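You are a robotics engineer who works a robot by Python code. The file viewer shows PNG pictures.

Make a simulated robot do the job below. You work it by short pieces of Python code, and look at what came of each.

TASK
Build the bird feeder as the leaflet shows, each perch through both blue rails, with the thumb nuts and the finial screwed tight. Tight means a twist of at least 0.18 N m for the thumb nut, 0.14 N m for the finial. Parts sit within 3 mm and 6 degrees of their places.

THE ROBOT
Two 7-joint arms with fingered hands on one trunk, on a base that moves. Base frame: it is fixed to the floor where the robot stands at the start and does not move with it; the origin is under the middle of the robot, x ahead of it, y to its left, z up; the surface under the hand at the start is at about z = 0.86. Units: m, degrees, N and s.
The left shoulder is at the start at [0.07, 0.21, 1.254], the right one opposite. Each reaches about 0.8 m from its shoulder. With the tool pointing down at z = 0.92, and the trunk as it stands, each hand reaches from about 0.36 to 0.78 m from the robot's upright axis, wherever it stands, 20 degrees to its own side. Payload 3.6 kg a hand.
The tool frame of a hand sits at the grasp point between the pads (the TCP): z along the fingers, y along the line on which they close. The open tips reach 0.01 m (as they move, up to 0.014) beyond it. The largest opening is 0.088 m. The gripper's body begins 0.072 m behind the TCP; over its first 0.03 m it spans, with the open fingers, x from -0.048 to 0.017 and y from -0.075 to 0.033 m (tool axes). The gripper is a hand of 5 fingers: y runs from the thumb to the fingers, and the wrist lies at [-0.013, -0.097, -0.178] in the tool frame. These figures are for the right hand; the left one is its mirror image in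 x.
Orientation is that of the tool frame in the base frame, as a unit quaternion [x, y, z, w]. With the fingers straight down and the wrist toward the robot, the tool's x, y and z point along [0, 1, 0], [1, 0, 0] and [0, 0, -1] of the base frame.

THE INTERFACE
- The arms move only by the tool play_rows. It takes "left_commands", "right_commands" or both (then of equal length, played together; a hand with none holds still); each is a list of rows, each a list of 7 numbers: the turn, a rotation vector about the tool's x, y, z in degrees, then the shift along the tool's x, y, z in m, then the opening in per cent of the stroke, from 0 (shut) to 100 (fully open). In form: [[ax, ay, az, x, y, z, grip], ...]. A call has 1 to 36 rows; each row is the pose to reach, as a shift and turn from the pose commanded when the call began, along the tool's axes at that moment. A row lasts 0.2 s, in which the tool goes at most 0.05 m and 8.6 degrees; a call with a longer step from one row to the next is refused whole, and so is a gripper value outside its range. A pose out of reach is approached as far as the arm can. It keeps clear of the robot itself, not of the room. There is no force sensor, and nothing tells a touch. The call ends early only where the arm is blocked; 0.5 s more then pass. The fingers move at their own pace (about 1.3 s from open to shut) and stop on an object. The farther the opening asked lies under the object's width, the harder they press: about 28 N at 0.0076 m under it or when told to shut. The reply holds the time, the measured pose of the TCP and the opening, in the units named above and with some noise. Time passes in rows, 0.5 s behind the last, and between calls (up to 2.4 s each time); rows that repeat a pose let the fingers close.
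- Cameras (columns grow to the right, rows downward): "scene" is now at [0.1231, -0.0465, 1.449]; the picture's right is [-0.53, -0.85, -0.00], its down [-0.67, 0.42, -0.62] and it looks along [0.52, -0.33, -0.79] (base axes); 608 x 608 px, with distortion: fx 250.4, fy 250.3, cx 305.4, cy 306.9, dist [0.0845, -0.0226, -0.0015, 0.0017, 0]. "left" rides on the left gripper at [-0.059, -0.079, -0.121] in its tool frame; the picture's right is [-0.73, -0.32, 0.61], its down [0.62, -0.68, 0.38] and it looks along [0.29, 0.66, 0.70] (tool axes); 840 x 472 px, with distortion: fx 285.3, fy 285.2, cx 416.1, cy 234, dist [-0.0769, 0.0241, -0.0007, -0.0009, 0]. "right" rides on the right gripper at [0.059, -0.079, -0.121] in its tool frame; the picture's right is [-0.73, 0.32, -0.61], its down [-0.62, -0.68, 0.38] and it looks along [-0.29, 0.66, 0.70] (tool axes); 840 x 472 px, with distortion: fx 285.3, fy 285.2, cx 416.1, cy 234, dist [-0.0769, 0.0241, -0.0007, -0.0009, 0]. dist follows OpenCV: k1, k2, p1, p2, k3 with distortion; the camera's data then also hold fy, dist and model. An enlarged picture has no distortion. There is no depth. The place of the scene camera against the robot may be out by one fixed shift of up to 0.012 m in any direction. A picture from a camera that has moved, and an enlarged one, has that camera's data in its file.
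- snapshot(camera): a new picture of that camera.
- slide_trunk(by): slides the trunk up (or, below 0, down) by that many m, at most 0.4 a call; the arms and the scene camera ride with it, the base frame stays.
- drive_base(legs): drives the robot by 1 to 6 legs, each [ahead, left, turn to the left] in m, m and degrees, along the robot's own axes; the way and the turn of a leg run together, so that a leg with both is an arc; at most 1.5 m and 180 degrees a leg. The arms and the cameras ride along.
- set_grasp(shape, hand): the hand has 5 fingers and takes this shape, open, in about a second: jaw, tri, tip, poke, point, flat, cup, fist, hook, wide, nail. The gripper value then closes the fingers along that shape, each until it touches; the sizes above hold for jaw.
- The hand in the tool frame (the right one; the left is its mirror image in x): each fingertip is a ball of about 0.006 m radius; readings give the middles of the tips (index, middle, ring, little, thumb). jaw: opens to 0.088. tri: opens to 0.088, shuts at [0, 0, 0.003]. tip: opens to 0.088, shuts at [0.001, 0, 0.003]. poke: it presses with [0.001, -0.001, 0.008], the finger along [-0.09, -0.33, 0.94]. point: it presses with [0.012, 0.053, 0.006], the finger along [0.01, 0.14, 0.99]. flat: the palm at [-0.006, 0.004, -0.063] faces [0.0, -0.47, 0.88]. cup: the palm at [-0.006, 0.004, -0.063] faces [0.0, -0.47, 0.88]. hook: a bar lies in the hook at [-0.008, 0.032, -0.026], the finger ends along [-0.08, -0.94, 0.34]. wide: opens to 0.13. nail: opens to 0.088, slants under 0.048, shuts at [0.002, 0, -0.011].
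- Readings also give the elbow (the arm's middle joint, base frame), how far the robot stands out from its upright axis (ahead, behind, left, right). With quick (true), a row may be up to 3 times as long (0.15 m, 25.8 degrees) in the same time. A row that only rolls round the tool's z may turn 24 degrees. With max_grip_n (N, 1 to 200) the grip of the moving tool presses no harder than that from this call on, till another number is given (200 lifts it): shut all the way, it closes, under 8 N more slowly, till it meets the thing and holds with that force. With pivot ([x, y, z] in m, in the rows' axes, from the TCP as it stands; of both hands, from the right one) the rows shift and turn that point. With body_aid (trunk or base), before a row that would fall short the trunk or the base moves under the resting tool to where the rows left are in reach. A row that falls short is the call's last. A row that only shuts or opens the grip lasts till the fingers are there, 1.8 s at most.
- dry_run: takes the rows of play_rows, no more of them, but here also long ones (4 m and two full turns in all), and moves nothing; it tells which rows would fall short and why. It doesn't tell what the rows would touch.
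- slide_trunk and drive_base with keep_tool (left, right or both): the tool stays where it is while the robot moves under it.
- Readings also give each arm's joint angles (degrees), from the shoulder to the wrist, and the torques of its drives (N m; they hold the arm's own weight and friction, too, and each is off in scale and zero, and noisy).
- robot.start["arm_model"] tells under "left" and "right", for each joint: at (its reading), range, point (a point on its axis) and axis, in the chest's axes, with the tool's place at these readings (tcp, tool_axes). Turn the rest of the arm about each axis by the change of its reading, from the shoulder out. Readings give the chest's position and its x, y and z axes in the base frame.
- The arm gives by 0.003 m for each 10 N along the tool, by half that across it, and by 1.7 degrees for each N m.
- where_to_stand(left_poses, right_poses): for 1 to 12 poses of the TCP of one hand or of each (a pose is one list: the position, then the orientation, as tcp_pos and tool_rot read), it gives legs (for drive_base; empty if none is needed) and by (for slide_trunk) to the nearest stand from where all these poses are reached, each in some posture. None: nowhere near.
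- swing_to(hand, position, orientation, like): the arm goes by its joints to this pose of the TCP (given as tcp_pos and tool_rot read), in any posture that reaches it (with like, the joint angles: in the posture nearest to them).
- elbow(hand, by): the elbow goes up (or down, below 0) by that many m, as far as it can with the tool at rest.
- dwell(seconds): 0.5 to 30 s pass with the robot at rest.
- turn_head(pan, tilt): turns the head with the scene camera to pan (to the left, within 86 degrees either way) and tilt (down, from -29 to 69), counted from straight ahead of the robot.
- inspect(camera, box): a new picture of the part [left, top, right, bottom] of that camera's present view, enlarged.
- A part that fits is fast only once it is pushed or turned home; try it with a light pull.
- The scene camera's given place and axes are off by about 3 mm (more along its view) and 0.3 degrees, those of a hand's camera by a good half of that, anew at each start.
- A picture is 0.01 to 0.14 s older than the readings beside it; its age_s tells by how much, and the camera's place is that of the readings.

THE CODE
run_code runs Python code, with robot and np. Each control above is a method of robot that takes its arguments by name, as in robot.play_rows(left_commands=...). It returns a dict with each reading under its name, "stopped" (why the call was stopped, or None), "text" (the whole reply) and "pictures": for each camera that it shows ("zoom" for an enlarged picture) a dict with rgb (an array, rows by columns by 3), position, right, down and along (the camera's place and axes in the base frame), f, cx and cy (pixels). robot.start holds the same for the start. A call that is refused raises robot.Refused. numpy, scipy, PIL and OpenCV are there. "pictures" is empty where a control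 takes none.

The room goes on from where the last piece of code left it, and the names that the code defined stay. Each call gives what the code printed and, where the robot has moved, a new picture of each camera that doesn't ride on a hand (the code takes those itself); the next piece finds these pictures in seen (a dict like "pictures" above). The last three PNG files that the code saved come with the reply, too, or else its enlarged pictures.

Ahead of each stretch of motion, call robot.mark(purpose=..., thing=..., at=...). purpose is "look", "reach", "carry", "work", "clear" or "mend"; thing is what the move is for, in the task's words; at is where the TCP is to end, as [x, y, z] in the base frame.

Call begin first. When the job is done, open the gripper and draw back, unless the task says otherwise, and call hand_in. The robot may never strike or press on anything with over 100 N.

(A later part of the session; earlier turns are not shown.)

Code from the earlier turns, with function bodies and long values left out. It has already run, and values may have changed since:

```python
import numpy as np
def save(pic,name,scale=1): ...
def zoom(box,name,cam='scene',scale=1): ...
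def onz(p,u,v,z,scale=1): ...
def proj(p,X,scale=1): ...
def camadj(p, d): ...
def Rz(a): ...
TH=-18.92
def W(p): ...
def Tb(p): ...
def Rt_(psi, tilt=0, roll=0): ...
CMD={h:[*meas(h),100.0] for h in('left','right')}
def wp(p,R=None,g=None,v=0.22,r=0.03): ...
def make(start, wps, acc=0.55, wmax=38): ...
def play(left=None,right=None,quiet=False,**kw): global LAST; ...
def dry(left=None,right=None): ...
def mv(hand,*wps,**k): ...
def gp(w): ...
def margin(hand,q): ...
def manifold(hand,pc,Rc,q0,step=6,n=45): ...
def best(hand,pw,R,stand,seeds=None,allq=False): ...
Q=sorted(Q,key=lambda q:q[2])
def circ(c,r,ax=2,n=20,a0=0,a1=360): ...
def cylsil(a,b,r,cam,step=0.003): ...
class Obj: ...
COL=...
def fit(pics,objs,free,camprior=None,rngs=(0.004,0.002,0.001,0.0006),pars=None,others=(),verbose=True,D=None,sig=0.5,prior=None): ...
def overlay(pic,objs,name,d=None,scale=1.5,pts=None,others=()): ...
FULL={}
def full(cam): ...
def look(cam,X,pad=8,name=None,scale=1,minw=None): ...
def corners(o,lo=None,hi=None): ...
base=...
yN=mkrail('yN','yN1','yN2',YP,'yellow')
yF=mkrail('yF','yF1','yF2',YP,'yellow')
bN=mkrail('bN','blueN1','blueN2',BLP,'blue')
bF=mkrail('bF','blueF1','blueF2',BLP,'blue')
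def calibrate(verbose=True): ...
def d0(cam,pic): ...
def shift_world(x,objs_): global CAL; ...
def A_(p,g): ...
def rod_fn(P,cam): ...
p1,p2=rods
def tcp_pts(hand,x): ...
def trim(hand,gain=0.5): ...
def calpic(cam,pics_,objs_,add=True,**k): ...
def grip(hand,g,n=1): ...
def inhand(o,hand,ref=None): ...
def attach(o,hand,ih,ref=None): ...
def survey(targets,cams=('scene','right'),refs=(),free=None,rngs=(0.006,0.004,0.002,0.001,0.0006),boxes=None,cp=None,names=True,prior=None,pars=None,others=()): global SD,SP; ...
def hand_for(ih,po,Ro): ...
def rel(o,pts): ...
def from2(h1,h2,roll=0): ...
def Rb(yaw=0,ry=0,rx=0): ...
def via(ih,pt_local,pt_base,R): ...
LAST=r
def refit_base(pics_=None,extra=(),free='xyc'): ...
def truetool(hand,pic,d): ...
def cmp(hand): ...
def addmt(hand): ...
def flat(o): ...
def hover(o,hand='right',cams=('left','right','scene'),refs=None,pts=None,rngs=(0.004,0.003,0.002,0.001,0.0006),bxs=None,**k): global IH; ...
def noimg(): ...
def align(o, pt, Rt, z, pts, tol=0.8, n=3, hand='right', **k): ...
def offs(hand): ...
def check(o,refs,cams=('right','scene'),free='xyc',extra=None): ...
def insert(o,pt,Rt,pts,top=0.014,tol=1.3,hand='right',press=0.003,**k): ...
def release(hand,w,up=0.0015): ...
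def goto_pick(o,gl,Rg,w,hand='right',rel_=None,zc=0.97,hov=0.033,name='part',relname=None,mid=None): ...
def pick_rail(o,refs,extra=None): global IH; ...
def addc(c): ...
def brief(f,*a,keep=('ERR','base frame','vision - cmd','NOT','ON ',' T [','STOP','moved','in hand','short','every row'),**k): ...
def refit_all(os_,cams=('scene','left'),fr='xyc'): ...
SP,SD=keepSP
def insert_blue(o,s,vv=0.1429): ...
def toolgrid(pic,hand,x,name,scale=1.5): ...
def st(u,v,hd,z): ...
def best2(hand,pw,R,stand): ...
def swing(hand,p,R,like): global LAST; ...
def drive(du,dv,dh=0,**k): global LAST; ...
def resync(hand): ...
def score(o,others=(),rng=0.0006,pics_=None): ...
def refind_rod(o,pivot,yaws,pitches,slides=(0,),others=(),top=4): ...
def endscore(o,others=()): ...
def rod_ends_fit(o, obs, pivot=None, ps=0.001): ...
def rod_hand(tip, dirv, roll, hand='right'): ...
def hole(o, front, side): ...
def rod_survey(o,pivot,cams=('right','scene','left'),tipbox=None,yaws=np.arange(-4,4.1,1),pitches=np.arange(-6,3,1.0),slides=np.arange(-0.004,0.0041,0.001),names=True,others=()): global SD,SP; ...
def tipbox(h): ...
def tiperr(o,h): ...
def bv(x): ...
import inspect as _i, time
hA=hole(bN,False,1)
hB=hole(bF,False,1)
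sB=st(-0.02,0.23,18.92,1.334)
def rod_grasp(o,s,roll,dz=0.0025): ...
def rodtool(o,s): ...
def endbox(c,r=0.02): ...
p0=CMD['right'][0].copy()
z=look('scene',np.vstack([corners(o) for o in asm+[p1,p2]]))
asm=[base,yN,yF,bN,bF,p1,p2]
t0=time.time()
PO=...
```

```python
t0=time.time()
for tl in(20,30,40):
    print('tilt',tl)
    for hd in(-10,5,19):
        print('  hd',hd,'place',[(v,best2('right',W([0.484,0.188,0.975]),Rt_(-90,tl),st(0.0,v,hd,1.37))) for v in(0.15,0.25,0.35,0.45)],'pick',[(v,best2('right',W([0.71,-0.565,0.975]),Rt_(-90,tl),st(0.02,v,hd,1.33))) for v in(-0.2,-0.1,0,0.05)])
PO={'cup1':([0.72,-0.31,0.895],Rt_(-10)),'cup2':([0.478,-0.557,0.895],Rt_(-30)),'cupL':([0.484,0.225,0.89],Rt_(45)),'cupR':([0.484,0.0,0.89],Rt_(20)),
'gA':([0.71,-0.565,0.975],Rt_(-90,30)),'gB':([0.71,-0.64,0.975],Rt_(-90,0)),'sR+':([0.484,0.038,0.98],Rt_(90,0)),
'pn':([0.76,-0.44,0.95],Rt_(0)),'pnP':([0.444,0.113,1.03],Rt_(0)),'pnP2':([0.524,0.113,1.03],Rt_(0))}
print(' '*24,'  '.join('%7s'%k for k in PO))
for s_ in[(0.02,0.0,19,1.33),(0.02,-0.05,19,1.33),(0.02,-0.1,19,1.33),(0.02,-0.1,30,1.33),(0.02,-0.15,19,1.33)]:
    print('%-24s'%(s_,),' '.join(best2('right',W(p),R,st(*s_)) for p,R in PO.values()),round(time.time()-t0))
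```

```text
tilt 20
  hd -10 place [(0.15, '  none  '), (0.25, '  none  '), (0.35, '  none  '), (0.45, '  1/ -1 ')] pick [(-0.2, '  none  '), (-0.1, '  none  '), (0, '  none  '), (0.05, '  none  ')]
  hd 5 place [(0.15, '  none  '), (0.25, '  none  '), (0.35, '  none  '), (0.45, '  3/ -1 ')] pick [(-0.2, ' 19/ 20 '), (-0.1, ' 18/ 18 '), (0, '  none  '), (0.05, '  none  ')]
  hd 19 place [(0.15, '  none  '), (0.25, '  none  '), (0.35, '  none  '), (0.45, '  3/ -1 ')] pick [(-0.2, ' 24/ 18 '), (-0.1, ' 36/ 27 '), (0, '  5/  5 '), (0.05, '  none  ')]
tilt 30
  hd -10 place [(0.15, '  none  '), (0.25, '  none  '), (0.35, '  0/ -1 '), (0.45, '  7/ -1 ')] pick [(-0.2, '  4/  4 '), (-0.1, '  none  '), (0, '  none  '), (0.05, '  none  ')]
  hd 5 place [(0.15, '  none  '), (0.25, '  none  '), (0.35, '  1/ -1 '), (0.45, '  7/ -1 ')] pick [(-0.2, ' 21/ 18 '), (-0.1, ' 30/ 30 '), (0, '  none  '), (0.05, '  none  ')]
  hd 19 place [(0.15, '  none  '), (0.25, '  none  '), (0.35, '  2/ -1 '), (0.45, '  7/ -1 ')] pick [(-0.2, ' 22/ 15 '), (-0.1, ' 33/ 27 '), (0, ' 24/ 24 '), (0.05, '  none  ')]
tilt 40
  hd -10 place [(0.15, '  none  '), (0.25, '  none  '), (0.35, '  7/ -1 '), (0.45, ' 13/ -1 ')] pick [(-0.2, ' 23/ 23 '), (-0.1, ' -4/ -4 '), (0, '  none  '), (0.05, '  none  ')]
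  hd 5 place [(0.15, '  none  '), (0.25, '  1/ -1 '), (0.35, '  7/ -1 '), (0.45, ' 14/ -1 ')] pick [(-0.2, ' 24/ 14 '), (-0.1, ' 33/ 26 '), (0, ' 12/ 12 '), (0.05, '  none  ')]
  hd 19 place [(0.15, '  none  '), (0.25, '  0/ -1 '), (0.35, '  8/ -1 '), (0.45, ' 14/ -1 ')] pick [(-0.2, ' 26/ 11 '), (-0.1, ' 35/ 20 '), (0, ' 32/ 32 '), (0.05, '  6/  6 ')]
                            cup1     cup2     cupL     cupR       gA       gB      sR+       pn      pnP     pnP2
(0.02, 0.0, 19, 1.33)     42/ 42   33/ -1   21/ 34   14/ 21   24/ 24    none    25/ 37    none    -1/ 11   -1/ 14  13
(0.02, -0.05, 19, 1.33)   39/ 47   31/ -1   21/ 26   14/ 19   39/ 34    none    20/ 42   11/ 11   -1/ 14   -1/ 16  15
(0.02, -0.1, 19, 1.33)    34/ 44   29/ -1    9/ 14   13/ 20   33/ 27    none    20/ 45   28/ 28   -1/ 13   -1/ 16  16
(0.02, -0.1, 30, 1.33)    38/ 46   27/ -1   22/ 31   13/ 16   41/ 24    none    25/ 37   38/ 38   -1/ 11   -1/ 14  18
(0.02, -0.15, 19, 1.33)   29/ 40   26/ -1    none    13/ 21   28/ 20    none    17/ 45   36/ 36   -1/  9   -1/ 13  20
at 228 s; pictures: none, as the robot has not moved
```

```python
print(Tb(Rt_(90,-20)[:,2]))
for tl in(0,10,20,30):
    print('tilt',tl)
    for hd in(15,30):
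        print('  hd',hd,'place',[(v,best2('right',W([0.484,0.188,0.975]),Rt_(90,-tl),st(0.02,v,hd,1.33))) for v in(-0.15,-0.1,-0.05)],'pick',[(v,best2('right',W([0.71,-0.565,0.975]),Rt_(90,-tl),st(0.02,v,hd,1.33))) for v in(-0.3,-0.4,-0.5,-0.6)])
for tl in(0,10,20):
    print('B tilt',tl,[(v,best2('right',W([0.71,-0.64,0.975]),Rt_(-90,tl),st(0.02,v,30,1.33)),best2('right',W([0.484,0.038,0.98]),Rt_(90,tl),st(0.02,v,30,1.33))) for v in(-0.1,-0.15,-0.2)])
```

```text
[ 0.342  -0.     -0.9397]
tilt 0
  hd 15 place [(-0.15, '  6/  9 '), (-0.1, ' 17/ 23 '), (-0.05, ' 18/ 33 ')] pick [(-0.3, '  none  '), (-0.4, '  none  '), (-0.5, '  none  '), (-0.6, '  none  ')]
  hd 30 place [(-0.15, ' 23/ 36 '), (-0.1, ' 22/ 46 '), (-0.05, ' 22/ 46 ')] pick [(-0.3, '  none  '), (-0.4, '  8/ 16 '), (-0.5, ' 14/ 24 '), (-0.6, ' 17/ 28 ')]
tilt 10
  hd 15 place [(-0.15, '  8/ 13 '), (-0.1, ' 19/ 24 '), (-0.05, ' 18/ 34 ')] pick [(-0.3, '  none  '), (-0.4, ' 14/ 22 '), (-0.5, ' 19/ 26 '), (-0.6, ' 15/ 15 ')]
  hd 30 place [(-0.15, ' 22/ 37 '), (-0.1, ' 21/ 44 '), (-0.05, ' 21/ 44 ')] pick [(-0.3, ' 13/ 17 '), (-0.4, ' 23/ 28 '), (-0.5, ' 27/ 36 '), (-0.6, ' 28/ 40 ')]
tilt 20
  hd 15 place [(-0.15, '  9/ 14 '), (-0.1, ' 20/ 25 '), (-0.05, ' 20/ 35 ')] pick [(-0.3, ' 18/ 25 '), (-0.4, ' 26/ 35 '), (-0.5, ' 30/ 42 '), (-0.6, ' 32/ 35 ')]
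  hd 30 place [(-0.15, ' 21/ 36 '), (-0.1, ' 19/ 40 '), (-0.05, ' 19/ 38 ')] pick [(-0.3, ' 28/ 24 '), (-0.4, ' 37/ 39 '), (-0.5, ' 40/ 47 '), (-0.6, ' 37/ 51 ')]
tilt 30
  hd 15 place [(-0.15, '  8/ 15 '), (-0.1, ' 19/ 25 '), (-0.05, ' 20/ 34 ')] pick [(-0.3, ' 31/ 35 '), (-0.4, ' 38/ 45 '), (-0.5, ' 41/ 52 '), (-0.6, ' 39/ 46 ')]
  hd 30 place [(-0.15, ' 21/ 34 '), (-0.1, ' 19/ 34 '), (-0.05, ' 18/ 32 ')] pick [(-0.3, ' 36/ 12 '), (-0.4, ' 47/ 36 '), (-0.5, ' 51/ 58 '), (-0.6, ' 47/ 58 ')]
B tilt 0 [(-0.1, '  none  ', ' 25/ 37 '), (-0.15, '  8/  8 ', ' 22/ 44 '), (-0.2, ' 27/ 17 ', ' 21/ 46 ')]
B tilt 10 [(-0.1, ' 10/ 10 ', ' 25/ 44 '), (-0.15, ' 31/ 27 ', ' 21/ 45 '), (-0.2, ' 40/ 21 ', ' 21/ 46 ')]
B tilt 20 [(-0.1, ' 29/ 29 ', ' 22/ 43 '), (-0.15, ' 43/ 31 ', ' 19/ 43 '), (-0.2, ' 40/ 25 ', ' 19/ 43 ')]
at 228 s; pictures: none, as the robot has not moved
```

```python
PO={'cup1':([0.72,-0.31,0.895],Rt_(0)),'cup2':([0.478,-0.557,0.895],Rt_(-20)),'cupL':([0.484,0.225,0.89],Rt_(45)),'cupR':([0.484,0.0,0.89],Rt_(20)),
'gA30':([0.71,-0.565,0.975],Rt_(90,-30)),'gA40':([0.71,-0.565,0.975],Rt_(90,-40)),'sL30':([0.484,0.188,0.975],Rt_(90,-30)),'sL40':([0.484,0.188,0.975],Rt_(90,-40)),'gB':([0.71,-0.64,0.975],Rt_(-90,15)),'sR+':([0.484,0.038,0.98],Rt_(90,15)),
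'pn':([0.76,-0.44,0.95],Rt_(0)),'pnP':([0.444,0.113,1.03],Rt_(0)),'pnP2':([0.524,0.113,1.03],Rt_(0))}
print(' '*24,'  '.join('%7s'%k for k in PO))
for s_ in[(0.0,-0.12,30,1.33),(0.0,-0.16,30,1.33),(0.0,-0.12,45,1.33),(0.0,-0.16,45,1.33),(-0.02,-0.2,45,1.33),(-0.02,-0.16,45,1.28)]:
    print('%-24s'%(s_,),' '.join(best2('right',W(p),R,st(*s_)) for p,R in PO.values()))
f=full('left');save(f,'z1.png',1.5);print(Tb(f['position']))
```

```text
cup1     cup2     cupL     cupR     gA30     gA40     sL30     sL40       gB      sR+       pn      pnP     pnP2
(0.0, -0.12, 30, 1.33)    45/ 52   28/ -1   22/ 26   14/ 19    none     none    21/ 36   22/ 30   15/ 15   21/ 44   32/ 32   -1/ 13   -1/ 15 
(0.0, -0.16, 30, 1.33)    40/ 48   27/ -1   11/ 14   13/ 19    none     none    24/ 34   24/ 31   30/ 30   21/ 43   39/ 39   -1/ 12   -1/ 15 
(0.0, -0.12, 45, 1.33)    58/ 60   27/ -1   21/ 34   13/ 14    none     none    20/ 31   20/ 23   17/ 18   35/ 43   38/ -1   -1/  7   -1/ 10 
(0.0, -0.16, 45, 1.33)    51/ 54   26/ -1   23/ 36   12/ 15    none     none    20/ 33   21/ 25   33/ -1   32/ 47   43/ -1   -1/  8   -1/ 11 
(-0.02, -0.2, 45, 1.33)   47/ 52   25/ -1   27/ 30   13/ 18    none    -3/ -1   24/ 38   24/ 31   35/ -1   28/ 47   43/ 43   -1/ 10   -1/ 14 
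(-0.02, -0.16, 45, 1.28)  48/ 51   21/ -1   18/ 35    6/ 15    none     none    16/ 34   14/ 27   32/ -1   26/ 43   40/ -1   -1/  9   -1/ 11 
[0.3005 0.5953 1.1218]
at 228 s; pictures: z1.png
```

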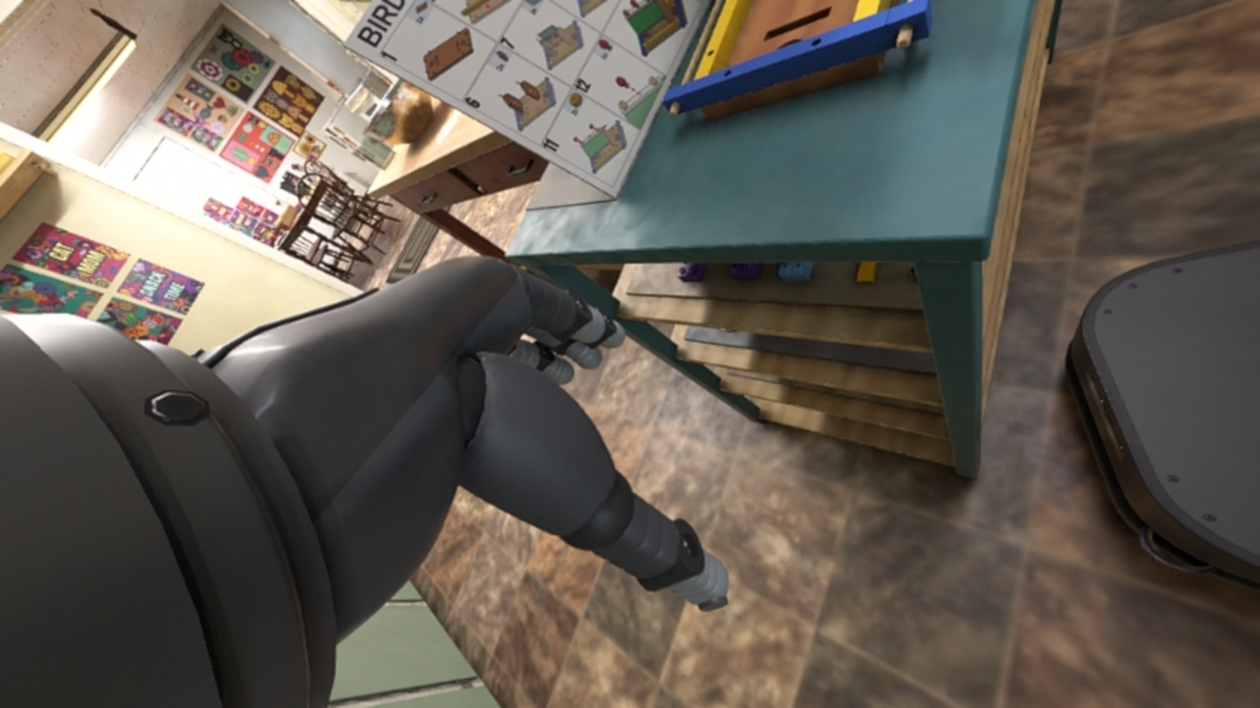

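```python
c0=np.r_[LAST['robot x, y, heading'][:2],0]
for zz in(0.15,0.2,0.25,0.3):
    print(zz,[ (onz(f,u,v,zz,1.5)-c0)[:2].round(3).tolist() for u,v in[(1258,247),(1170,260),(1110,285),(1083,320),(1095,400),(1130,480),(1190,540),(1255,570)]])
print('leg foot',Tb(onz(f,975,476,0,1.5)))
print([ (onz(f,u,v,0.04,1.5)-c0)[:2].round(3).tolist() for u,v in[(1066,360),(1090,440),(1130,510)]])
```

```text
0.15 [[-0.008, -0.261], [0.067, -0.269], [0.14, -0.244], [0.189, -0.185], [0.212, -0.039], [0.209, 0.09], [0.18, 0.169], [0.145, 0.197]]
0.2 [[0.015, -0.236], [0.085, -0.243], [0.155, -0.219], [0.201, -0.163], [0.223, -0.024], [0.22, 0.098], [0.193, 0.173], [0.159, 0.199]]
0.25 [[0.037, -0.21], [0.104, -0.216], [0.169, -0.194], [0.213, -0.141], [0.234, -0.01], [0.231, 0.105], [0.205, 0.176], [0.174, 0.202]]
0.3 [[0.059, -0.184], [0.122, -0.19], [0.184, -0.169], [0.225, -0.119], [0.245, 0.004], [0.242, 0.113], [0.218, 0.18], [0.188, 0.204]]
leg foot [0.3318 0.4096 0.    ]
[[0.207, -0.155], [0.214, 0.003], [0.198, 0.121]]
at 228 s; pictures: none, as the robot has not moved
```

```python
PO['cupL']=([0.484,0.225,0.89],Rt_(60));PO['cupR']=([0.484,0.0,0.89],Rt_(40))
print(' '*24,'  '.join('%7s'%k for k in PO))
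for s_ in[(0.0,-0.23,35,1.3),(0.0,-0.26,35,1.3),(0.0,-0.23,45,1.3),(0.0,-0.26,45,1.3),(0.0,-0.29,45,1.3),(0.0,-0.26,45,1.24),(0.0,-0.29,55,1.3)]:
    print('%-24s'%(s_,),' '.join(best2('right',W(p),R,st(*s_)) for p,R in PO.values()))
```

```text
cup1     cup2     cupL     cupR     gA30     gA40     sL30     sL40       gB      sR+       pn      pnP     pnP2
(0.0, -0.23, 35, 1.3)     32/ 41   20/ -1    none    13/ 29   22/ -1   29/ -1   23/ 28   22/ 27   42/ 18   20/ 43   42/ 49   -1/ 13   -1/ 14 
(0.0, -0.26, 35, 1.3)     29/ 39   19/ -1    none    13/ 29   27/ -1   33/ -1   17/ 21   16/ 20   40/ 15   19/ 42   39/ 46   -1/ 10   -1/ 14 
(0.0, -0.23, 45, 1.3)     38/ 43   21/ -1   26/ 29   13/ 26   18/ -1   22/ -1   20/ 35   19/ 29   39/ -1   26/ 46   41/ -1   -1/ 10   -1/ 13 
(0.0, -0.26, 45, 1.3)     34/ 40   20/ -1   -4/ -3   12/ 26   20/ -1   23/ -1   22/ 37   21/ 31   39/ -1   25/ 45   47/ -1   -1/ 12   -1/ 13 
(0.0, -0.29, 45, 1.3)     31/ 38   19/ -1    none    12/ 27   22/ -1   25/ -1   26/ 31   25/ 30   40/ -1   24/ 45   45/ 19   -1/ 11   -1/ 13 
(0.0, -0.26, 45, 1.24)    29/ 34   13/ -1   22/ 26    5/ 23   14/ -1   18/ -1   15/ 35   13/ 29   42/ -1   19/ 42   31/ -1   -1/ 11   -1/ 12 
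(0.0, -0.29, 55, 1.3)     39/ 42   19/ -1   17/ 17   12/ 24   15/ -1   19/ -1   21/ 36   21/ 30   37/ -1   30/ 47   29/ -1   -1/  9   -1/ 12
at 228 s; pictures: none, as the robot has not moved
```

```python
p0,R0,g0=CMD['right']
rel_=[(p0,R0,gp(0.010)),(p0,R0,gp(0.015)),(p0,R0,gp(0.015))]
seq=make(rel_[-1],[wp(p0-R0[:,2]*0.018+[0,0,0.012],v=0.06,r=0.008),wp(p0+W([-0.02,0,0.09]),Rt_(0,0,8),gp(0.04),v=0.15)])
print(Tb(Rt_(0,0,8)[:,2]),Tb(R0[:,2]))
Pq=W([0.42,0.06,1.01]);Q=best('right',Pq,Rt_(-10),sB,allq=True);lo=[q for q in Q if q[2]>-30];qq=max(lo,key=lambda q:margin('right',q).min());print(qq,margin('right',qq).min())
r=dry(right=rel_+seq)
```

```text
[-0.1392 -0.     -0.9903] [-0.4384 -0.0023 -0.8988]
Traceback (most recent call last):
  File "code121", line 5, in <module>
    Pq=W([0.42,0.06,1.01]);Q=best('right',Pq,Rt_(-10),sB,allq=True);lo=[q for q in Q if q[2]>-30];qq=max(lo,key=lambda q:margin('right',q).min());print(qq,margin('right',qq).min())
                                                                                                     ~~~^^^^^^^^^^^^^^^^^^^^^^^^^^^^^^^^^^^^^^^^^
ValueError: max() iterable argument is empty
at 228 s; pictures: none, as the robot has not moved
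```

```python
def lowq(p,R,s_,thr=-30,hand='right'):
    Q=best(hand,p,R,s_,allq=True,seeds=[[10,20,0,90,10,-60,10],[-30,40,40,90,60,-50,-30]])
    if not isinstance(Q,list): return None,-1
    lo=[q for q in Q if q[2]>thr]
    if not lo: return None,-1
    qq=max(lo,key=lambda q:margin(hand,q).min());return qq.round(0),round(margin(hand,qq).min())
for p in([0.45,0.05,0.96],[0.5,0.05,0.98],[0.5,0.0,1.0],[0.55,0.0,1.0]):
    for ro in(0,-15,-25): print(p,ro,lowq(W(p),Rt_(0,0,ro),sB))
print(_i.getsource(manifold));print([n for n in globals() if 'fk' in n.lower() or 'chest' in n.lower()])
```

```text
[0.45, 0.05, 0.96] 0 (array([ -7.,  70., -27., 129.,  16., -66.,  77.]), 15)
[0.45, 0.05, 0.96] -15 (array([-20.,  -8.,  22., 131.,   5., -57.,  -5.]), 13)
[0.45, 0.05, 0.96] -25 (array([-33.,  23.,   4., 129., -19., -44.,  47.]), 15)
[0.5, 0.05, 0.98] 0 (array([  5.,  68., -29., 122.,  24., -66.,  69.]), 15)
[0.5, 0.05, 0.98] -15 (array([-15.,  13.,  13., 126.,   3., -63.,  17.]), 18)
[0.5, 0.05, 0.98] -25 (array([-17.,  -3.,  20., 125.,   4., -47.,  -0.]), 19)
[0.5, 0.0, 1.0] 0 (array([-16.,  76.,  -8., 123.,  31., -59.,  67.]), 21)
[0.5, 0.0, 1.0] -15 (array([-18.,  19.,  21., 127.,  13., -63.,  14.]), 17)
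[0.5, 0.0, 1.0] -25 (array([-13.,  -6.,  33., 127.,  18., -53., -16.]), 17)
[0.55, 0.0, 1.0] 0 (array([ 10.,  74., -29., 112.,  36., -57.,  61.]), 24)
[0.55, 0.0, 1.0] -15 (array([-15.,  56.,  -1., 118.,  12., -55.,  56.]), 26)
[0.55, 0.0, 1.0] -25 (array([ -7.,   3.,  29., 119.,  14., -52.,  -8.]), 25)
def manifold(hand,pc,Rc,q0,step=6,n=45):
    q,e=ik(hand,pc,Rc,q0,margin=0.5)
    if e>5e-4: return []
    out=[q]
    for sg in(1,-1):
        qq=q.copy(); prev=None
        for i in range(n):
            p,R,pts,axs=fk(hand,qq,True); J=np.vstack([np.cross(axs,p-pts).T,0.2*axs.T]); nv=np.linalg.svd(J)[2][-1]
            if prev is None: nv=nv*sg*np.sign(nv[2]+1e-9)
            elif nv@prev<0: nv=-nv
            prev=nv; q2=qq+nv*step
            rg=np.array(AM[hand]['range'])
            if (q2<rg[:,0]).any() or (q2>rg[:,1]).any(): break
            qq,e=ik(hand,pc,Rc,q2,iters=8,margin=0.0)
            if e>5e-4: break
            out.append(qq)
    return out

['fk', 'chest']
at 228 s; pictures: none, as the robot has not moved
```

```python
r=dry(right=rel_+seq)
if 'every row' in r['text']:
    robot.mark(purpose='clear',thing='far perch',at=W([0.52,0,0.99]).tolist())
    play(right=rel_+seq,quiet=True)
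    swing('right',W([0.52,0.0,0.99]),Rt_(0,0,-15),[-17,30,12,123,10,-60,28])
    brief(survey,[p1,p2,bN,bF,yN,yF],cams=('scene','left','right'),refs=[base],free={o:'xyc' for o in[p1,p2,bN,bF,yN,yF]}|{p1:'xyzc',p2:'xyzc'},rngs=(0.003,0.002,0.001,0.0006),names=False)
    for o in asm: print(o.name,(base.loc(o.p)*1000).round(1),o)
    TRAY=[zoom(b,n) for b,n in(([360,235,450,325],'z1.png'),([435,210,535,310],'z2.png'),([460,270,560,370],'z3.png'))]
```

```text
every row is in reach
right fingertips at the last pose, as now bent (base frame): [[0.546, -0.183, 0.976], [0.54, -0.197, 0.975], [0.533, -0.209, 1.033], [0.528, -0.218, 1.037], [0.528, -0.185, 0.978]]
t 234.0 stopped: None
  right T [ 0.5212 -0.0001  0.9895] err mm [ 1.2 -0.1 -0.5] deg [-0.06  0.08 -0.05] open 0.0368 q [-18.7, 30.5, 14.2, 123.2, 11.9, -59.4, 28.0] tq [4.83, 9.19, 2.17, 4.39, -0.21, 0.37, 0.03]
base [0. 0. 0.] base T[0.4837 0.1128 0.8783] yaw -0.09 ry 0.00 rx 0.00
yN [73.   0.4 20. ] yN T[0.5566 0.113  0.8983] yaw -0.08 ry 0.00 rx 0.00
yF [-72.   -0.1  20. ] yF T[0.4117 0.1128 0.8983] yaw 0.24 ry 0.00 rx 0.00
bN [  0.6 141.5  20.2] bN T[0.4845 0.2543 0.8984] yaw 89.95 ry 0.40 rx 0.03
bF [   0.6 -141.7   20.2] bF T[ 0.4841 -0.0289  0.8985] yaw 90.39 ry -0.05 rx -0.17
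p1 [103.   -0.3   9.5] p1 T[0.5867 0.1123 0.8877] yaw -0.43 ry 6.08 rx -0.12
p2 [-100.7    0.5    9.5] p2 T[0.383  0.1135 0.8877] yaw -0.08 ry -19.99 rx -0.08
at 234 s; pictures: scene, z1.png, z2.png, z3.png
```

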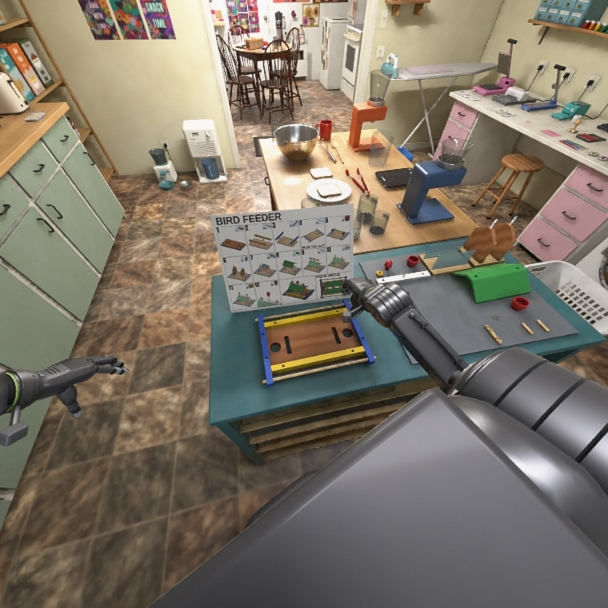

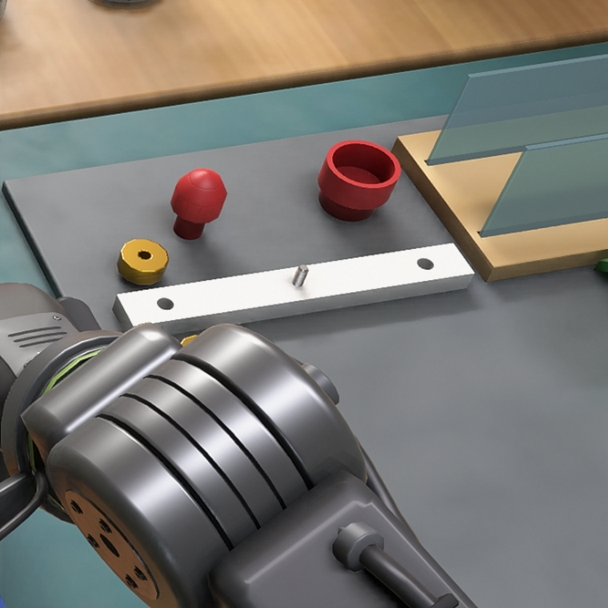

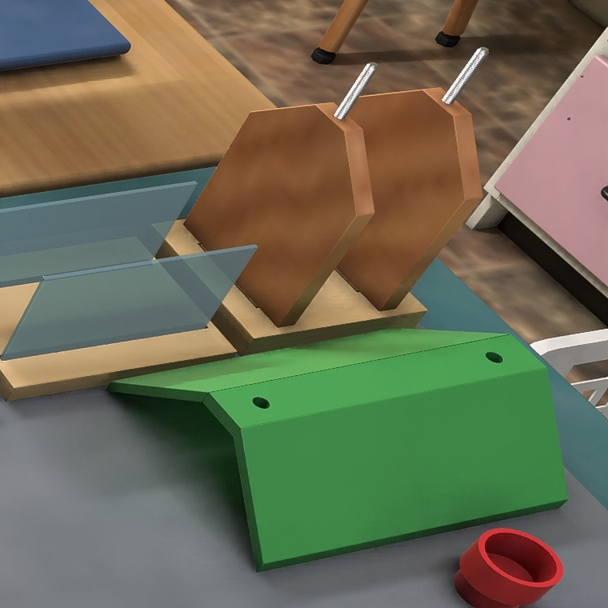

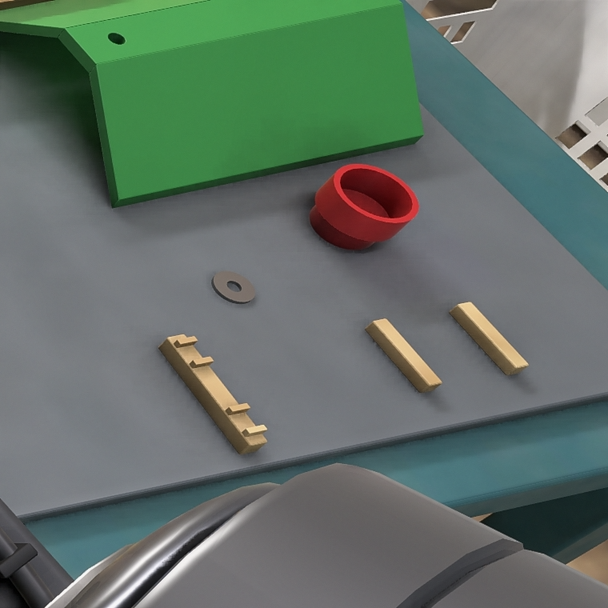

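```python
DB=SD['scene'].copy()
VB=[(camadj(z,DB)) for z in TRAY]
for b in([460,215,525,275],[420,240,480,290],[460,250,535,315],[500,285,540,320],[370,250,430,300]):
    VB.append(camadj(robot.inspect(camera='scene',box=b)['pictures']['zoom'],DB))
print(COL.keys())
def revol(prof,cam,n=24,rims=None):
    # prof: list of (r,z0,z1) cylinders about z
    o=[]
    for r,z0,z1 in prof:
        o+=cylsil([0,0,z0],[0,0,z1],r,cam,0.003)
    return o
def arc_facing(r,z,cam,n=24,thr=0.25,sg=1):
    X,Tn=circ([0,0,z],r,n=n);d=cam[:2]/np.linalg.norm(cam[:2]);k=sg*(X[:,:2]@d)/r>thr;return X[k],Tn[k]
def cup_fn(P,cam): # origin: middle of the shoulder's underside
    o=[circ([0,0,P['h']],P['r'],n=28),circ([0,0,P['h']],P['ri'],n=24),arc_facing(P['r'],0,cam,28)]+cylsil([0,0,0],[0,0,P['h']],P['r'],cam)
    X,Tn=arc_facing(P['rs'],-P['hs'],cam,24);d=cam-X;t=P['hs']/d[:,2];k=np.linalg.norm((X+d*t[:,None])[:,:2],axis=1)>P['r']+0.0007
    o.append((X[k],Tn[k]));return o
CP=dict(r=0.02,ri=0.017,h=0.016,rs=0.016,hs=0.014)
cbox=lambda P:[([-0.02,-0.02,-P['hs']],[0.02,0.02,P['h']])]
c1=Obj('cup1',cup_fn,onz(VB[0],363,165,0.9)-[0,0,0.016],Rz(TH),dict(CP),'red',None)
c2=Obj('cup2',cup_fn,onz(VB[2],377,194,0.9)-[0,0,0.016],Rz(TH),dict(CP),'red',None)
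for o,v in((c1,7),(c2,6)):
    o.p[2]=0.8697+0.014
    fit([(VB[v],'b')],[o],{o:'xy'},pars={o:['r','ri','h','rs']},rngs=(0.002,0.001,0.0006));overlay(VB[v],[o],'z%d.png'%(v-5),scale=1.3)
```

```text
dict_keys(['wood', 'yellow', 'blue', 'red', 'green'])
   b cup1 86 / 86 med px 0.09;
cup1 T[ 0.7255 -0.3359  0.8837] yaw 0.00 ry 0.00 rx 0.00 {'r': np.float64(0.01989), 'ri': np.float64(0.01687), 'h': np.float64(0.01594), 'rs': np.float64(0.01477)}
  sd [0.08 0.07 0.03 0.05 0.09 0.11]
   b cup2 85 / 85 med px 0.09;
cup2 T[ 0.4621 -0.5569  0.8837] yaw 0.00 ry 0.00 rx 0.00 {'r': np.float64(0.01996), 'ri': np.float64(0.0169), 'h': np.float64(0.016), 'rs': np.float64(0.01479)}
  sd [0.03 0.05 0.02 0.02 0.04 0.05]
at 234 s; pictures: z2.png, z1.png
```

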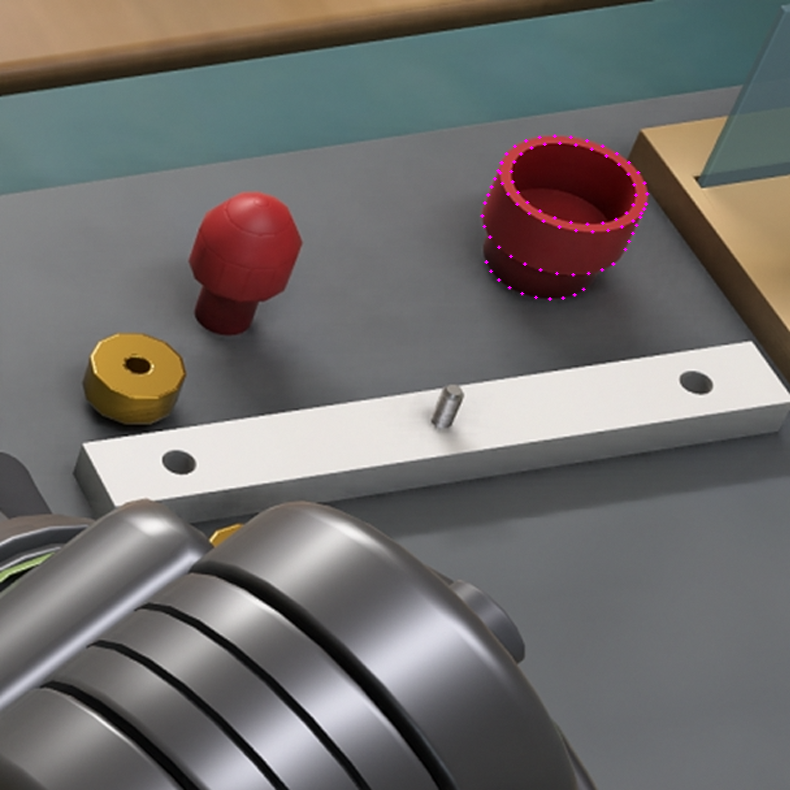

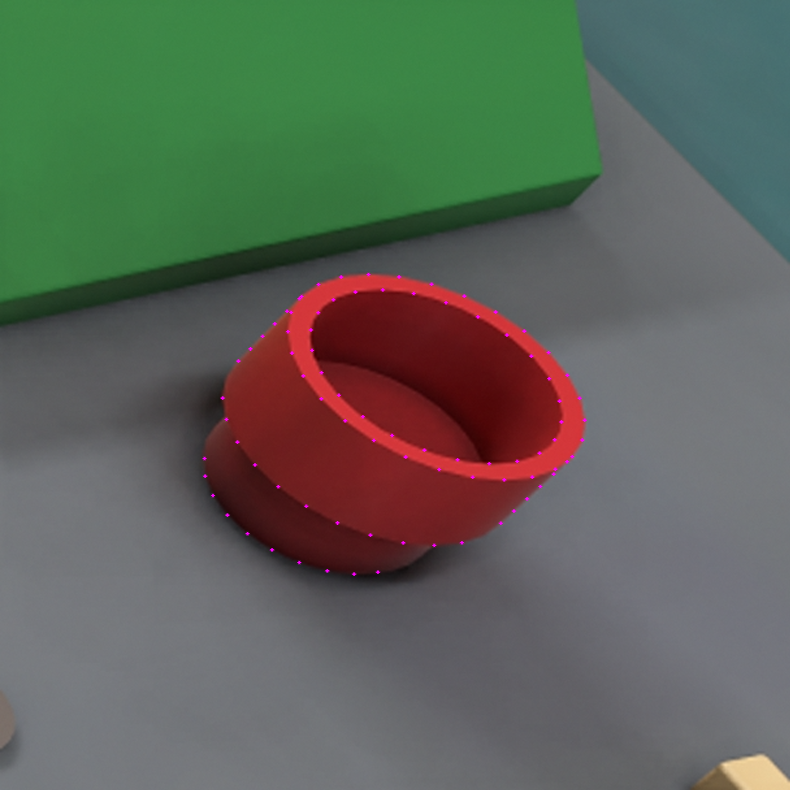

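```python
for o in(c1,c2): o.par=dict(r=0.02,ri=0.017,h=0.016,rs=0.0148,hs=0.014);o.boxes=cbox
save(VB[3],'z1.png',1.8);save(VB[4],'z2.png',1.8);save(VB[5],'z3.png',1.8)
```

```text
at 234 s; pictures: z1.png, z2.png, z3.png
```

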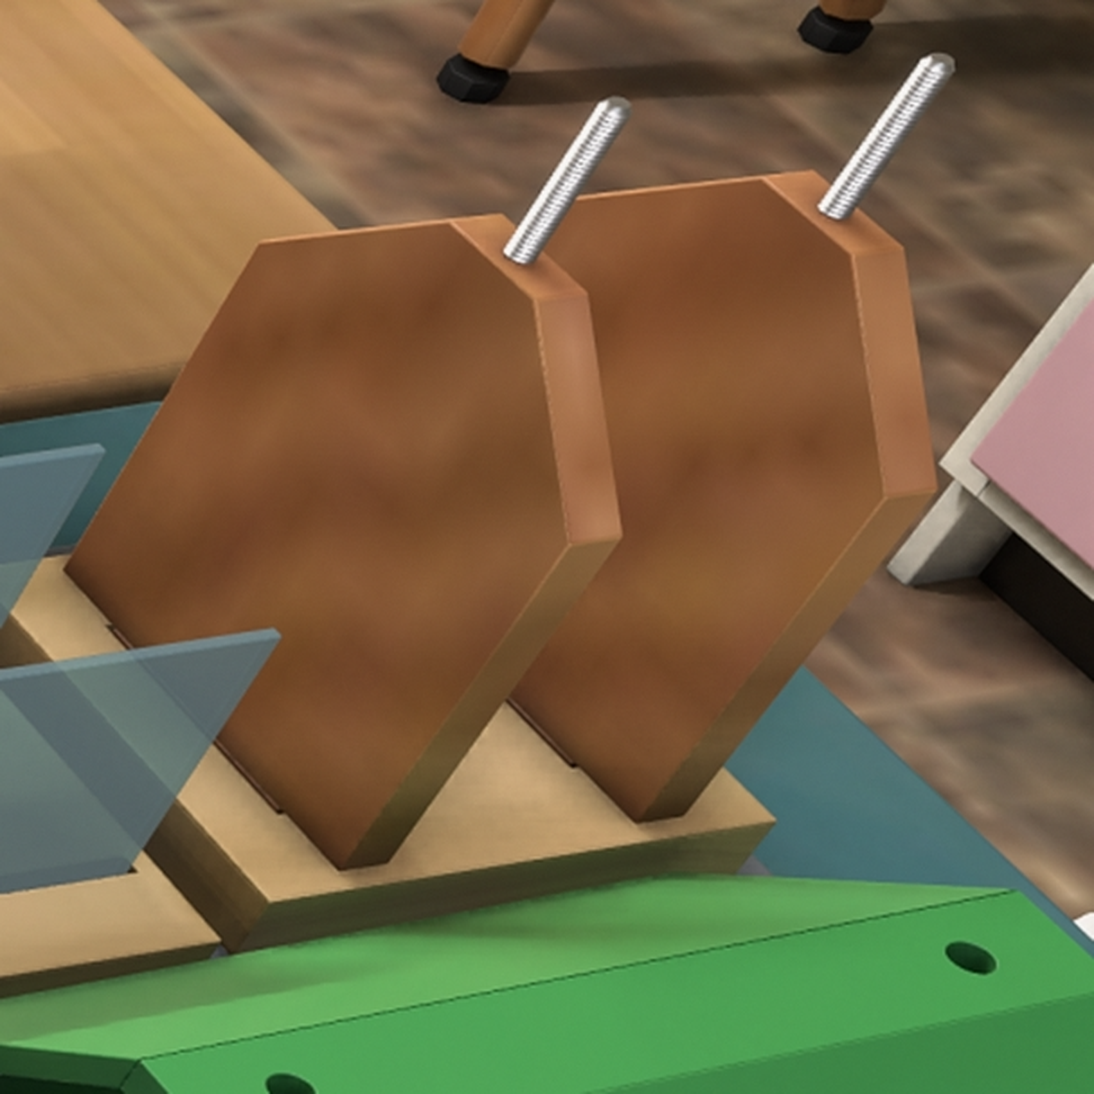

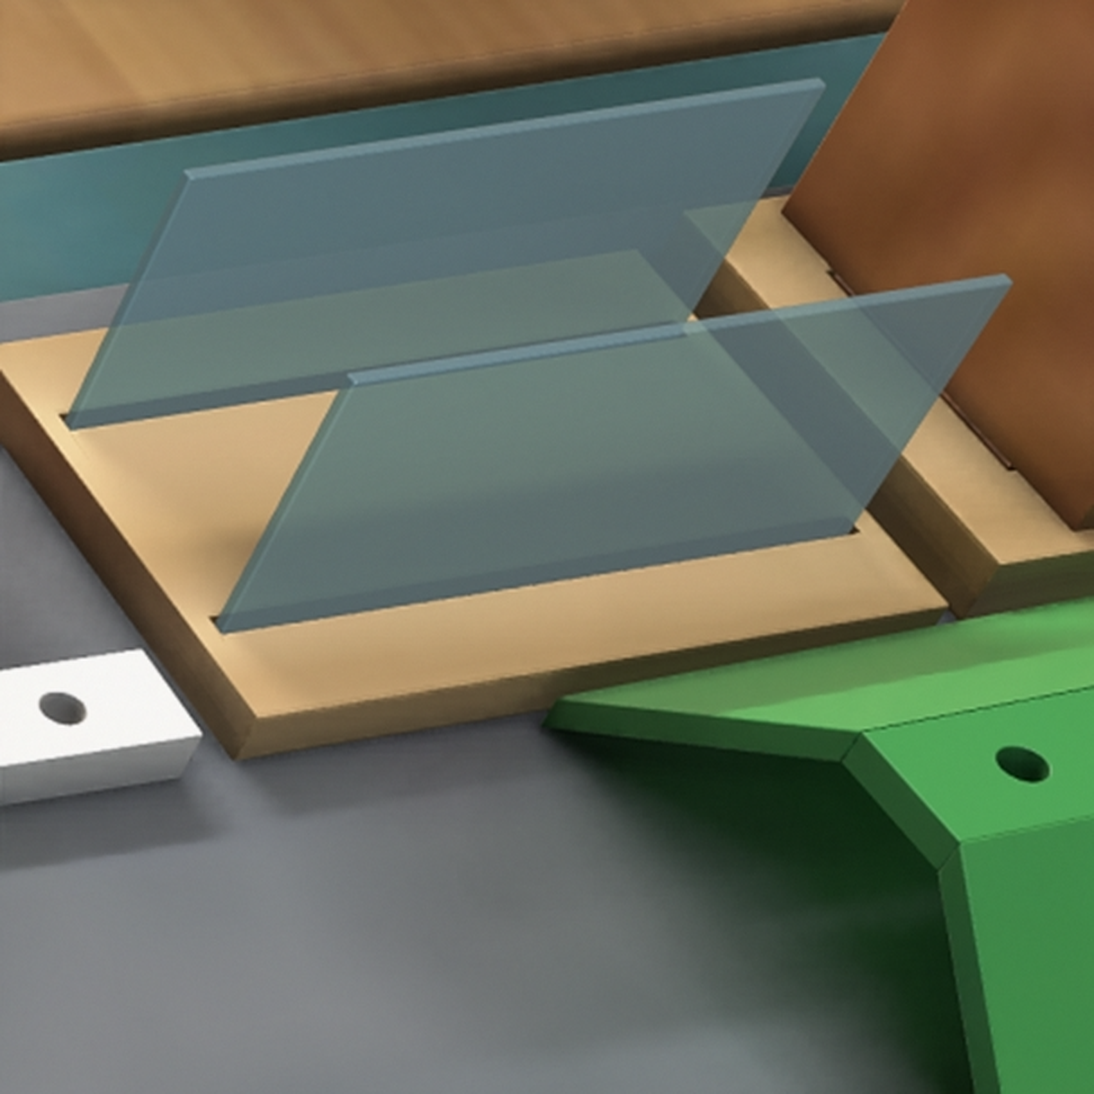

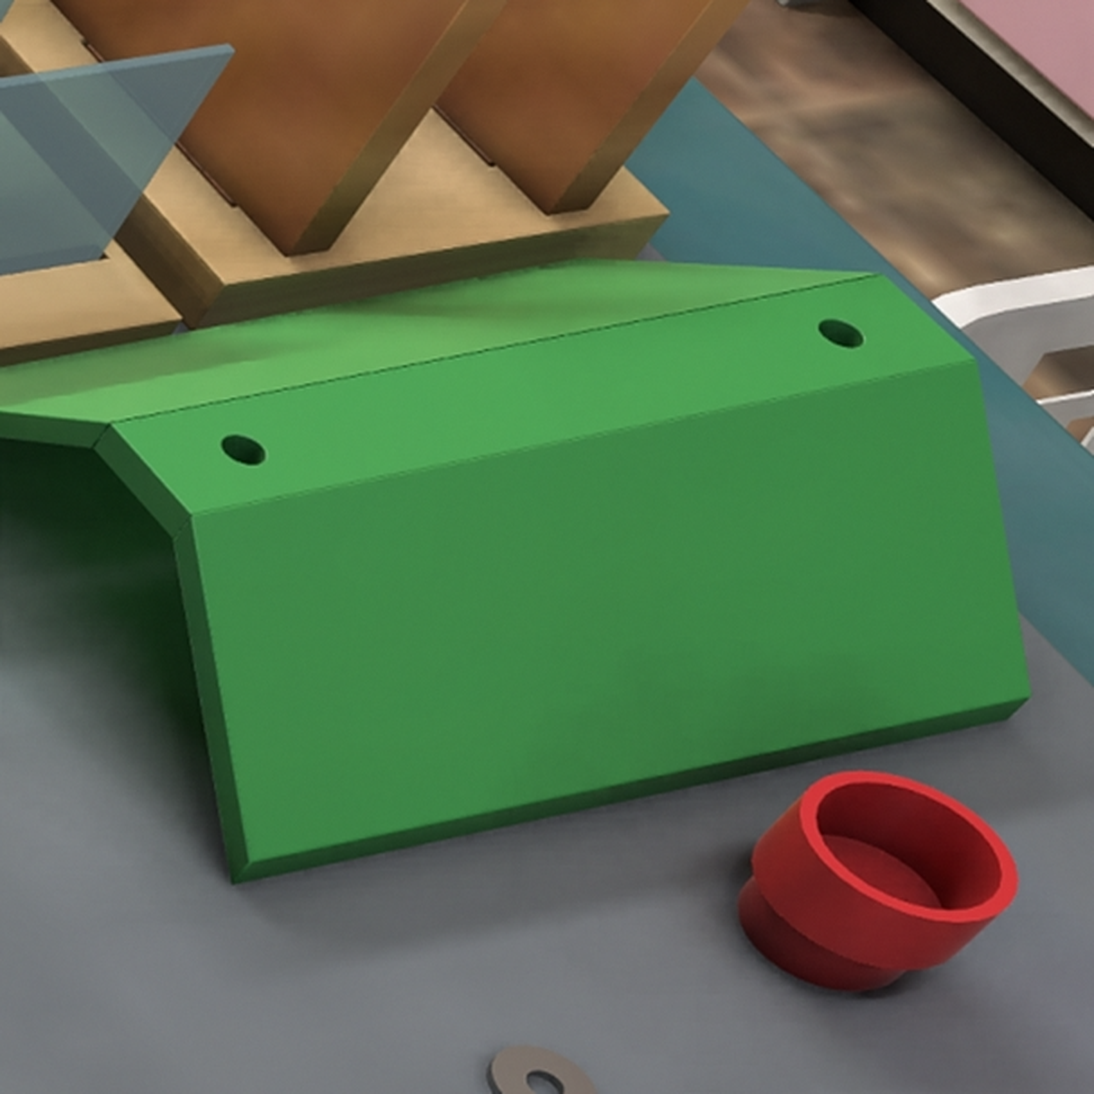

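```python
from scipy.optimize import least_squares
ZM=0.8697
def solve(model,x0,obs):
    ks=list(x0)
    def f(x):
        P=dict(zip(ks,x));pts=model(P)
        return np.concatenate([proj(pic,pts[i],sc)[0]-np.array(uv) for pic,sc,i,uv in obs])
    s=least_squares(f,[x0[k] for k in ks],x_scale=0.01);print({k:round(v,4) for k,v in zip(ks,s.x)},'rms',np.sqrt(np.mean(s.fun**2)).round(2));return dict(zip(ks,s.x))
def height(pic,sc,bot,top):
    b=onz(pic,*bot,ZM,sc);s=least_squares(lambda h:proj(pic,b+[0,0,h[0]],sc)[0]-top,[0.01]);print('foot',Tb(b),'h',s.x,s.fun.round(1));return s.x[0]
hG=height(VB[3],1.8,(235,951),(272,903));hP=height(VB[4],1.8,(238,759),(257,717))
def gm(P):
    w,t,hs,ht,wt,L=[P[k] for k in('w','t','hs','ht','wt','L')]
    X=np.array([[-w,t,0],[-w,-t,0],[w,t,0],[-w,t,hs],[-w,-t,hs],[w,t,hs],[-wt,t,ht],[-wt,-t,ht],[wt,t,ht],[wt,-t,ht],[0,0,ht],[0,0,ht+L]])
    return np.vstack([W([P['u'],P['v'],ZM+hG])+X@Rz(TH+np.degrees(P['a'])).T,W([P['u2'],P['v2'],ZM+hG])+X@Rz(TH+np.degrees(P['a'])).T])
ob=[(341,869),(388,862),(65,569),(569,545),(621,538),(260,242),(535,299),(586,291),(451,222),(502,214),(519,256),(617,103)]
obs=[(VB[3],1.8,i,uv) for i,uv in enumerate(ob)]+[(VB[3],1.8,12+i,uv) for i,uv in{0:(638,822),1:(685,816),3:(885,498),4:(936,490),6:(853,254),7:(903,246),8:(763,179),9:(813,171),10:(835,212),11:(940,60)}.items()]
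GP=solve(gm,dict(u=0.71,v=-0.57,u2=0.71,v2=-0.65,a=0,w=0.05,t=0.006,hs=0.08,ht=0.11,wt=0.014,L=0.035),obs)
def rm(P):
    a,l,b,h,tx,tz,t,a2=[P[k] for k in('a','l','b','h','tx','tz','t','a2')]
    X=np.array([[-a,l,0],[a,l,0],[-a,-l,0],[a,-l,0],[-b,l,-h],[-b,-l,-h],[-b+tx,l,-h-tz],[-b+tx,-l,-h-tz],[0,P['hv'],0],[0,-P['hv'],0],[-a2,l,-t],[a2,l,-t],[b,l,-h],[b-tx,l,-h-tz]])
    return W([P['u'],P['v'],ZM+h+tz])+X@Rz(TH+np.degrees(P['y'])).T
ob=[(191,515),(112,423),(976,358),(877,274),(245,864),(1029,696),(233,883),(1008,717),(243,449),(841,333),(173,536),(92,447)]
RP=solve(rm,dict(u=0.58,v=-0.54,y=0,a=0.014,l=0.097,b=0.072,h=0.045,tx=0.003,tz=0.005,t=0.006,a2=0.012,hv=0.075),[(VB[5],1.8,i,uv) for i,uv in enumerate(ob)]+[(VB[4],1.8,12,(561,697)),(VB[4],1.8,13,(543,725))])
def pm(P):
    X=np.array([[0,P['l'],P['h']],[0,-P['l'],P['h']],[0,P['l'],0],[0,-P['l'],0]])@Rz(TH+np.degrees(P['a'])).T
    return np.vstack([W([P['u'],P['v'],ZM+hP])+X,W([P['u2'],P['v2'],ZM+hP])+X])
ob=[(351,380),(1008,278),(219,626),(851,527),(188,176),(822,82),(68,423),(684,326)]
PP=solve(pm,dict(u=0.7,v=-0.44,u2=0.76,v2=-0.44,a=0,l=0.065,h=0.06),[(VB[4],1.8,i,uv) for i,uv in enumerate(ob)])
```

```text
foot [ 0.6545 -0.5425  0.8697] h [0.014] [-2.6 -1.8]
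foot [ 0.651  -0.3817  0.8697] h [0.0108] [3.1 1.7]
{'u': np.float64(0.7096), 'v': np.float64(-0.5695), 'u2': np.float64(0.7082), 'v2': np.float64(-0.6397), 'a': np.float64(-0.0172), 'w': np.float64(0.05), 't': np.float64(0.0056), 'hs': np.float64(0.0843), 'ht': np.float64(0.1147), 'wt': np.float64(0.0129), 'L': np.float64(0.0339)} rms 0.71
{'u': np.float64(0.5757), 'v': np.float64(-0.5426), 'y': np.float64(0.013), 'a': np.float64(0.0141), 'l': np.float64(0.0975), 'b': np.float64(0.0717), 'h': np.float64(0.0471), 'tx': np.float64(-0.0001), 'tz': np.float64(0.0069), 't': np.float64(0.0074), 'a2': np.float64(0.0138), 'hv': np.float64(0.0751)} rms 1.63
{'u': np.float64(0.6748), 'v': np.float64(-0.4558), 'u2': np.float64(0.7351), 'v2': np.float64(-0.4573), 'a': np.float64(-0.0141), 'l': np.float64(0.0684), 'h': np.float64(0.0615)} rms 1.94
at 234 s; pictures: none, as the robot has not moved
```

```python
dh=26.0;ch=np.array([0.015,-0.46,0]);k=np.radians(dh)/2/np.sin(np.radians(dh)/2);d=Rz(-dh/2)@ch*k;print(d)
robot.mark(purpose='reach',thing='red cup',at=c2.p.tolist())
r=drive(d[0],d[1],dh)
x=np.array(LAST['robot x, y, heading']);print('stand',Tb([x[0],x[1],0]),x[2]-TH,LAST['stands out'],LAST['chest position'])
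```

```text
[-0.0896 -0.4555  0.    ]
drove [ 0.0539  0.2244 -0.    ] [-0.077  -0.2219 25.6   ] [ 0.0209 -0.4646  0.    ] None chest [ 0.0174 -0.4659  0.0003]
t 237.2 stopped: None
  left T [0.2183 0.2702 1.0012] err mm [-4.6 -3.3  1.8] deg [ 0.08 -0.04  0.27] open 0.0877 q [84.6, 56.7, -111.0, 97.2, 103.0, -30.6, -30.4] tq [10.42, -0.04, 6.5, 0.69, 0.26, 0.44, -0.03]
  right T [ 0.5847 -0.2083  0.9903] err mm [-2.3 -0.3  0.3] deg [-0.21  0.03  0.33] open 0.0368 q [-18.7, 30.6, 14.2, 123.2, 11.9, -59.4, 28.0] tq [4.86, 8.59, 2.15, 3.96, -0.17, 0.37, 0.01]
stand [-0.0009 -0.2349  0.    ] 44.52 [0.578, 0.267, 0.524, 0.442] [-0.0776, -0.2226, 1.3335]
at 237 s; pictures: scene
```

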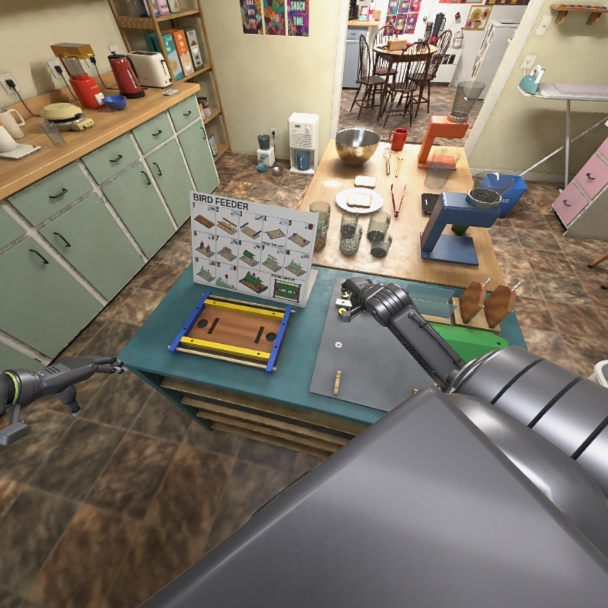

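```python
sC=(x[0],x[1],x[2],1.3335)
survey([],cams=('scene','left','right'),refs=asm,free={},boxes={c:[np.vstack([corners(o) for o in asm])] for c in('scene','left','right')},cp={c:(0.002,0.2) for c in('scene','left','right')},rngs=(0.004,0.002,0.001,0.0006));
for c in SD: z=[p for p,g in SP if g==c][0];print(c,(Tb((SD[c]-d0(c,z))[:3])*1000).round(2),np.degrees(Tb((SD[c]-d0(c,z))[3:])).round(3))
cmp('right');cmp('left');save(FULL['right'],'z3.png',1.5)
```

```text
Traceback (most recent call last):
  File "code128", line 2, in <module>
    survey([],cams=('scene','left','right'),refs=asm,free={},boxes={c:[np.vstack([corners(o) for o in asm])] for c in('scene','left','right')},cp={c:(0.002,0.2) for c in('scene','left','right')},rngs=(0.004,0.002,0.001,0.0006));
    ~~~~~~^^^^^^^^^^^^^^^^^^^^^^^^^^^^^^^^^^^^^^^^^^^^^^^^^^^^^^^^^^^^^^^^^^^^^^^^^^^^^^^^^^^^^^^^^^^^^^^^^^^^^^^^^^^^^^^^^^^^^^^^^^^^^^^^^^^^^^^^^^^^^^^^^^^^^^^^^^^^^^^^^^^^^^^^^^^^^^^^^^^^^^^^^^^^^^^^^^^^^^^^^^^^^^^^^^^^^^^^^
  File "code26", line 13, in survey
    for b in (boxes or {}).get(c,[np.vstack([corners(o) for o in targets])]):
                                  ~~~~~~~~~^^^^^^^^^^^^^^^^^^^^^^^^^^^^^^^
ValueError: need at least one array to concatenate
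at 237 s; pictures: none, as the robot has not moved
```

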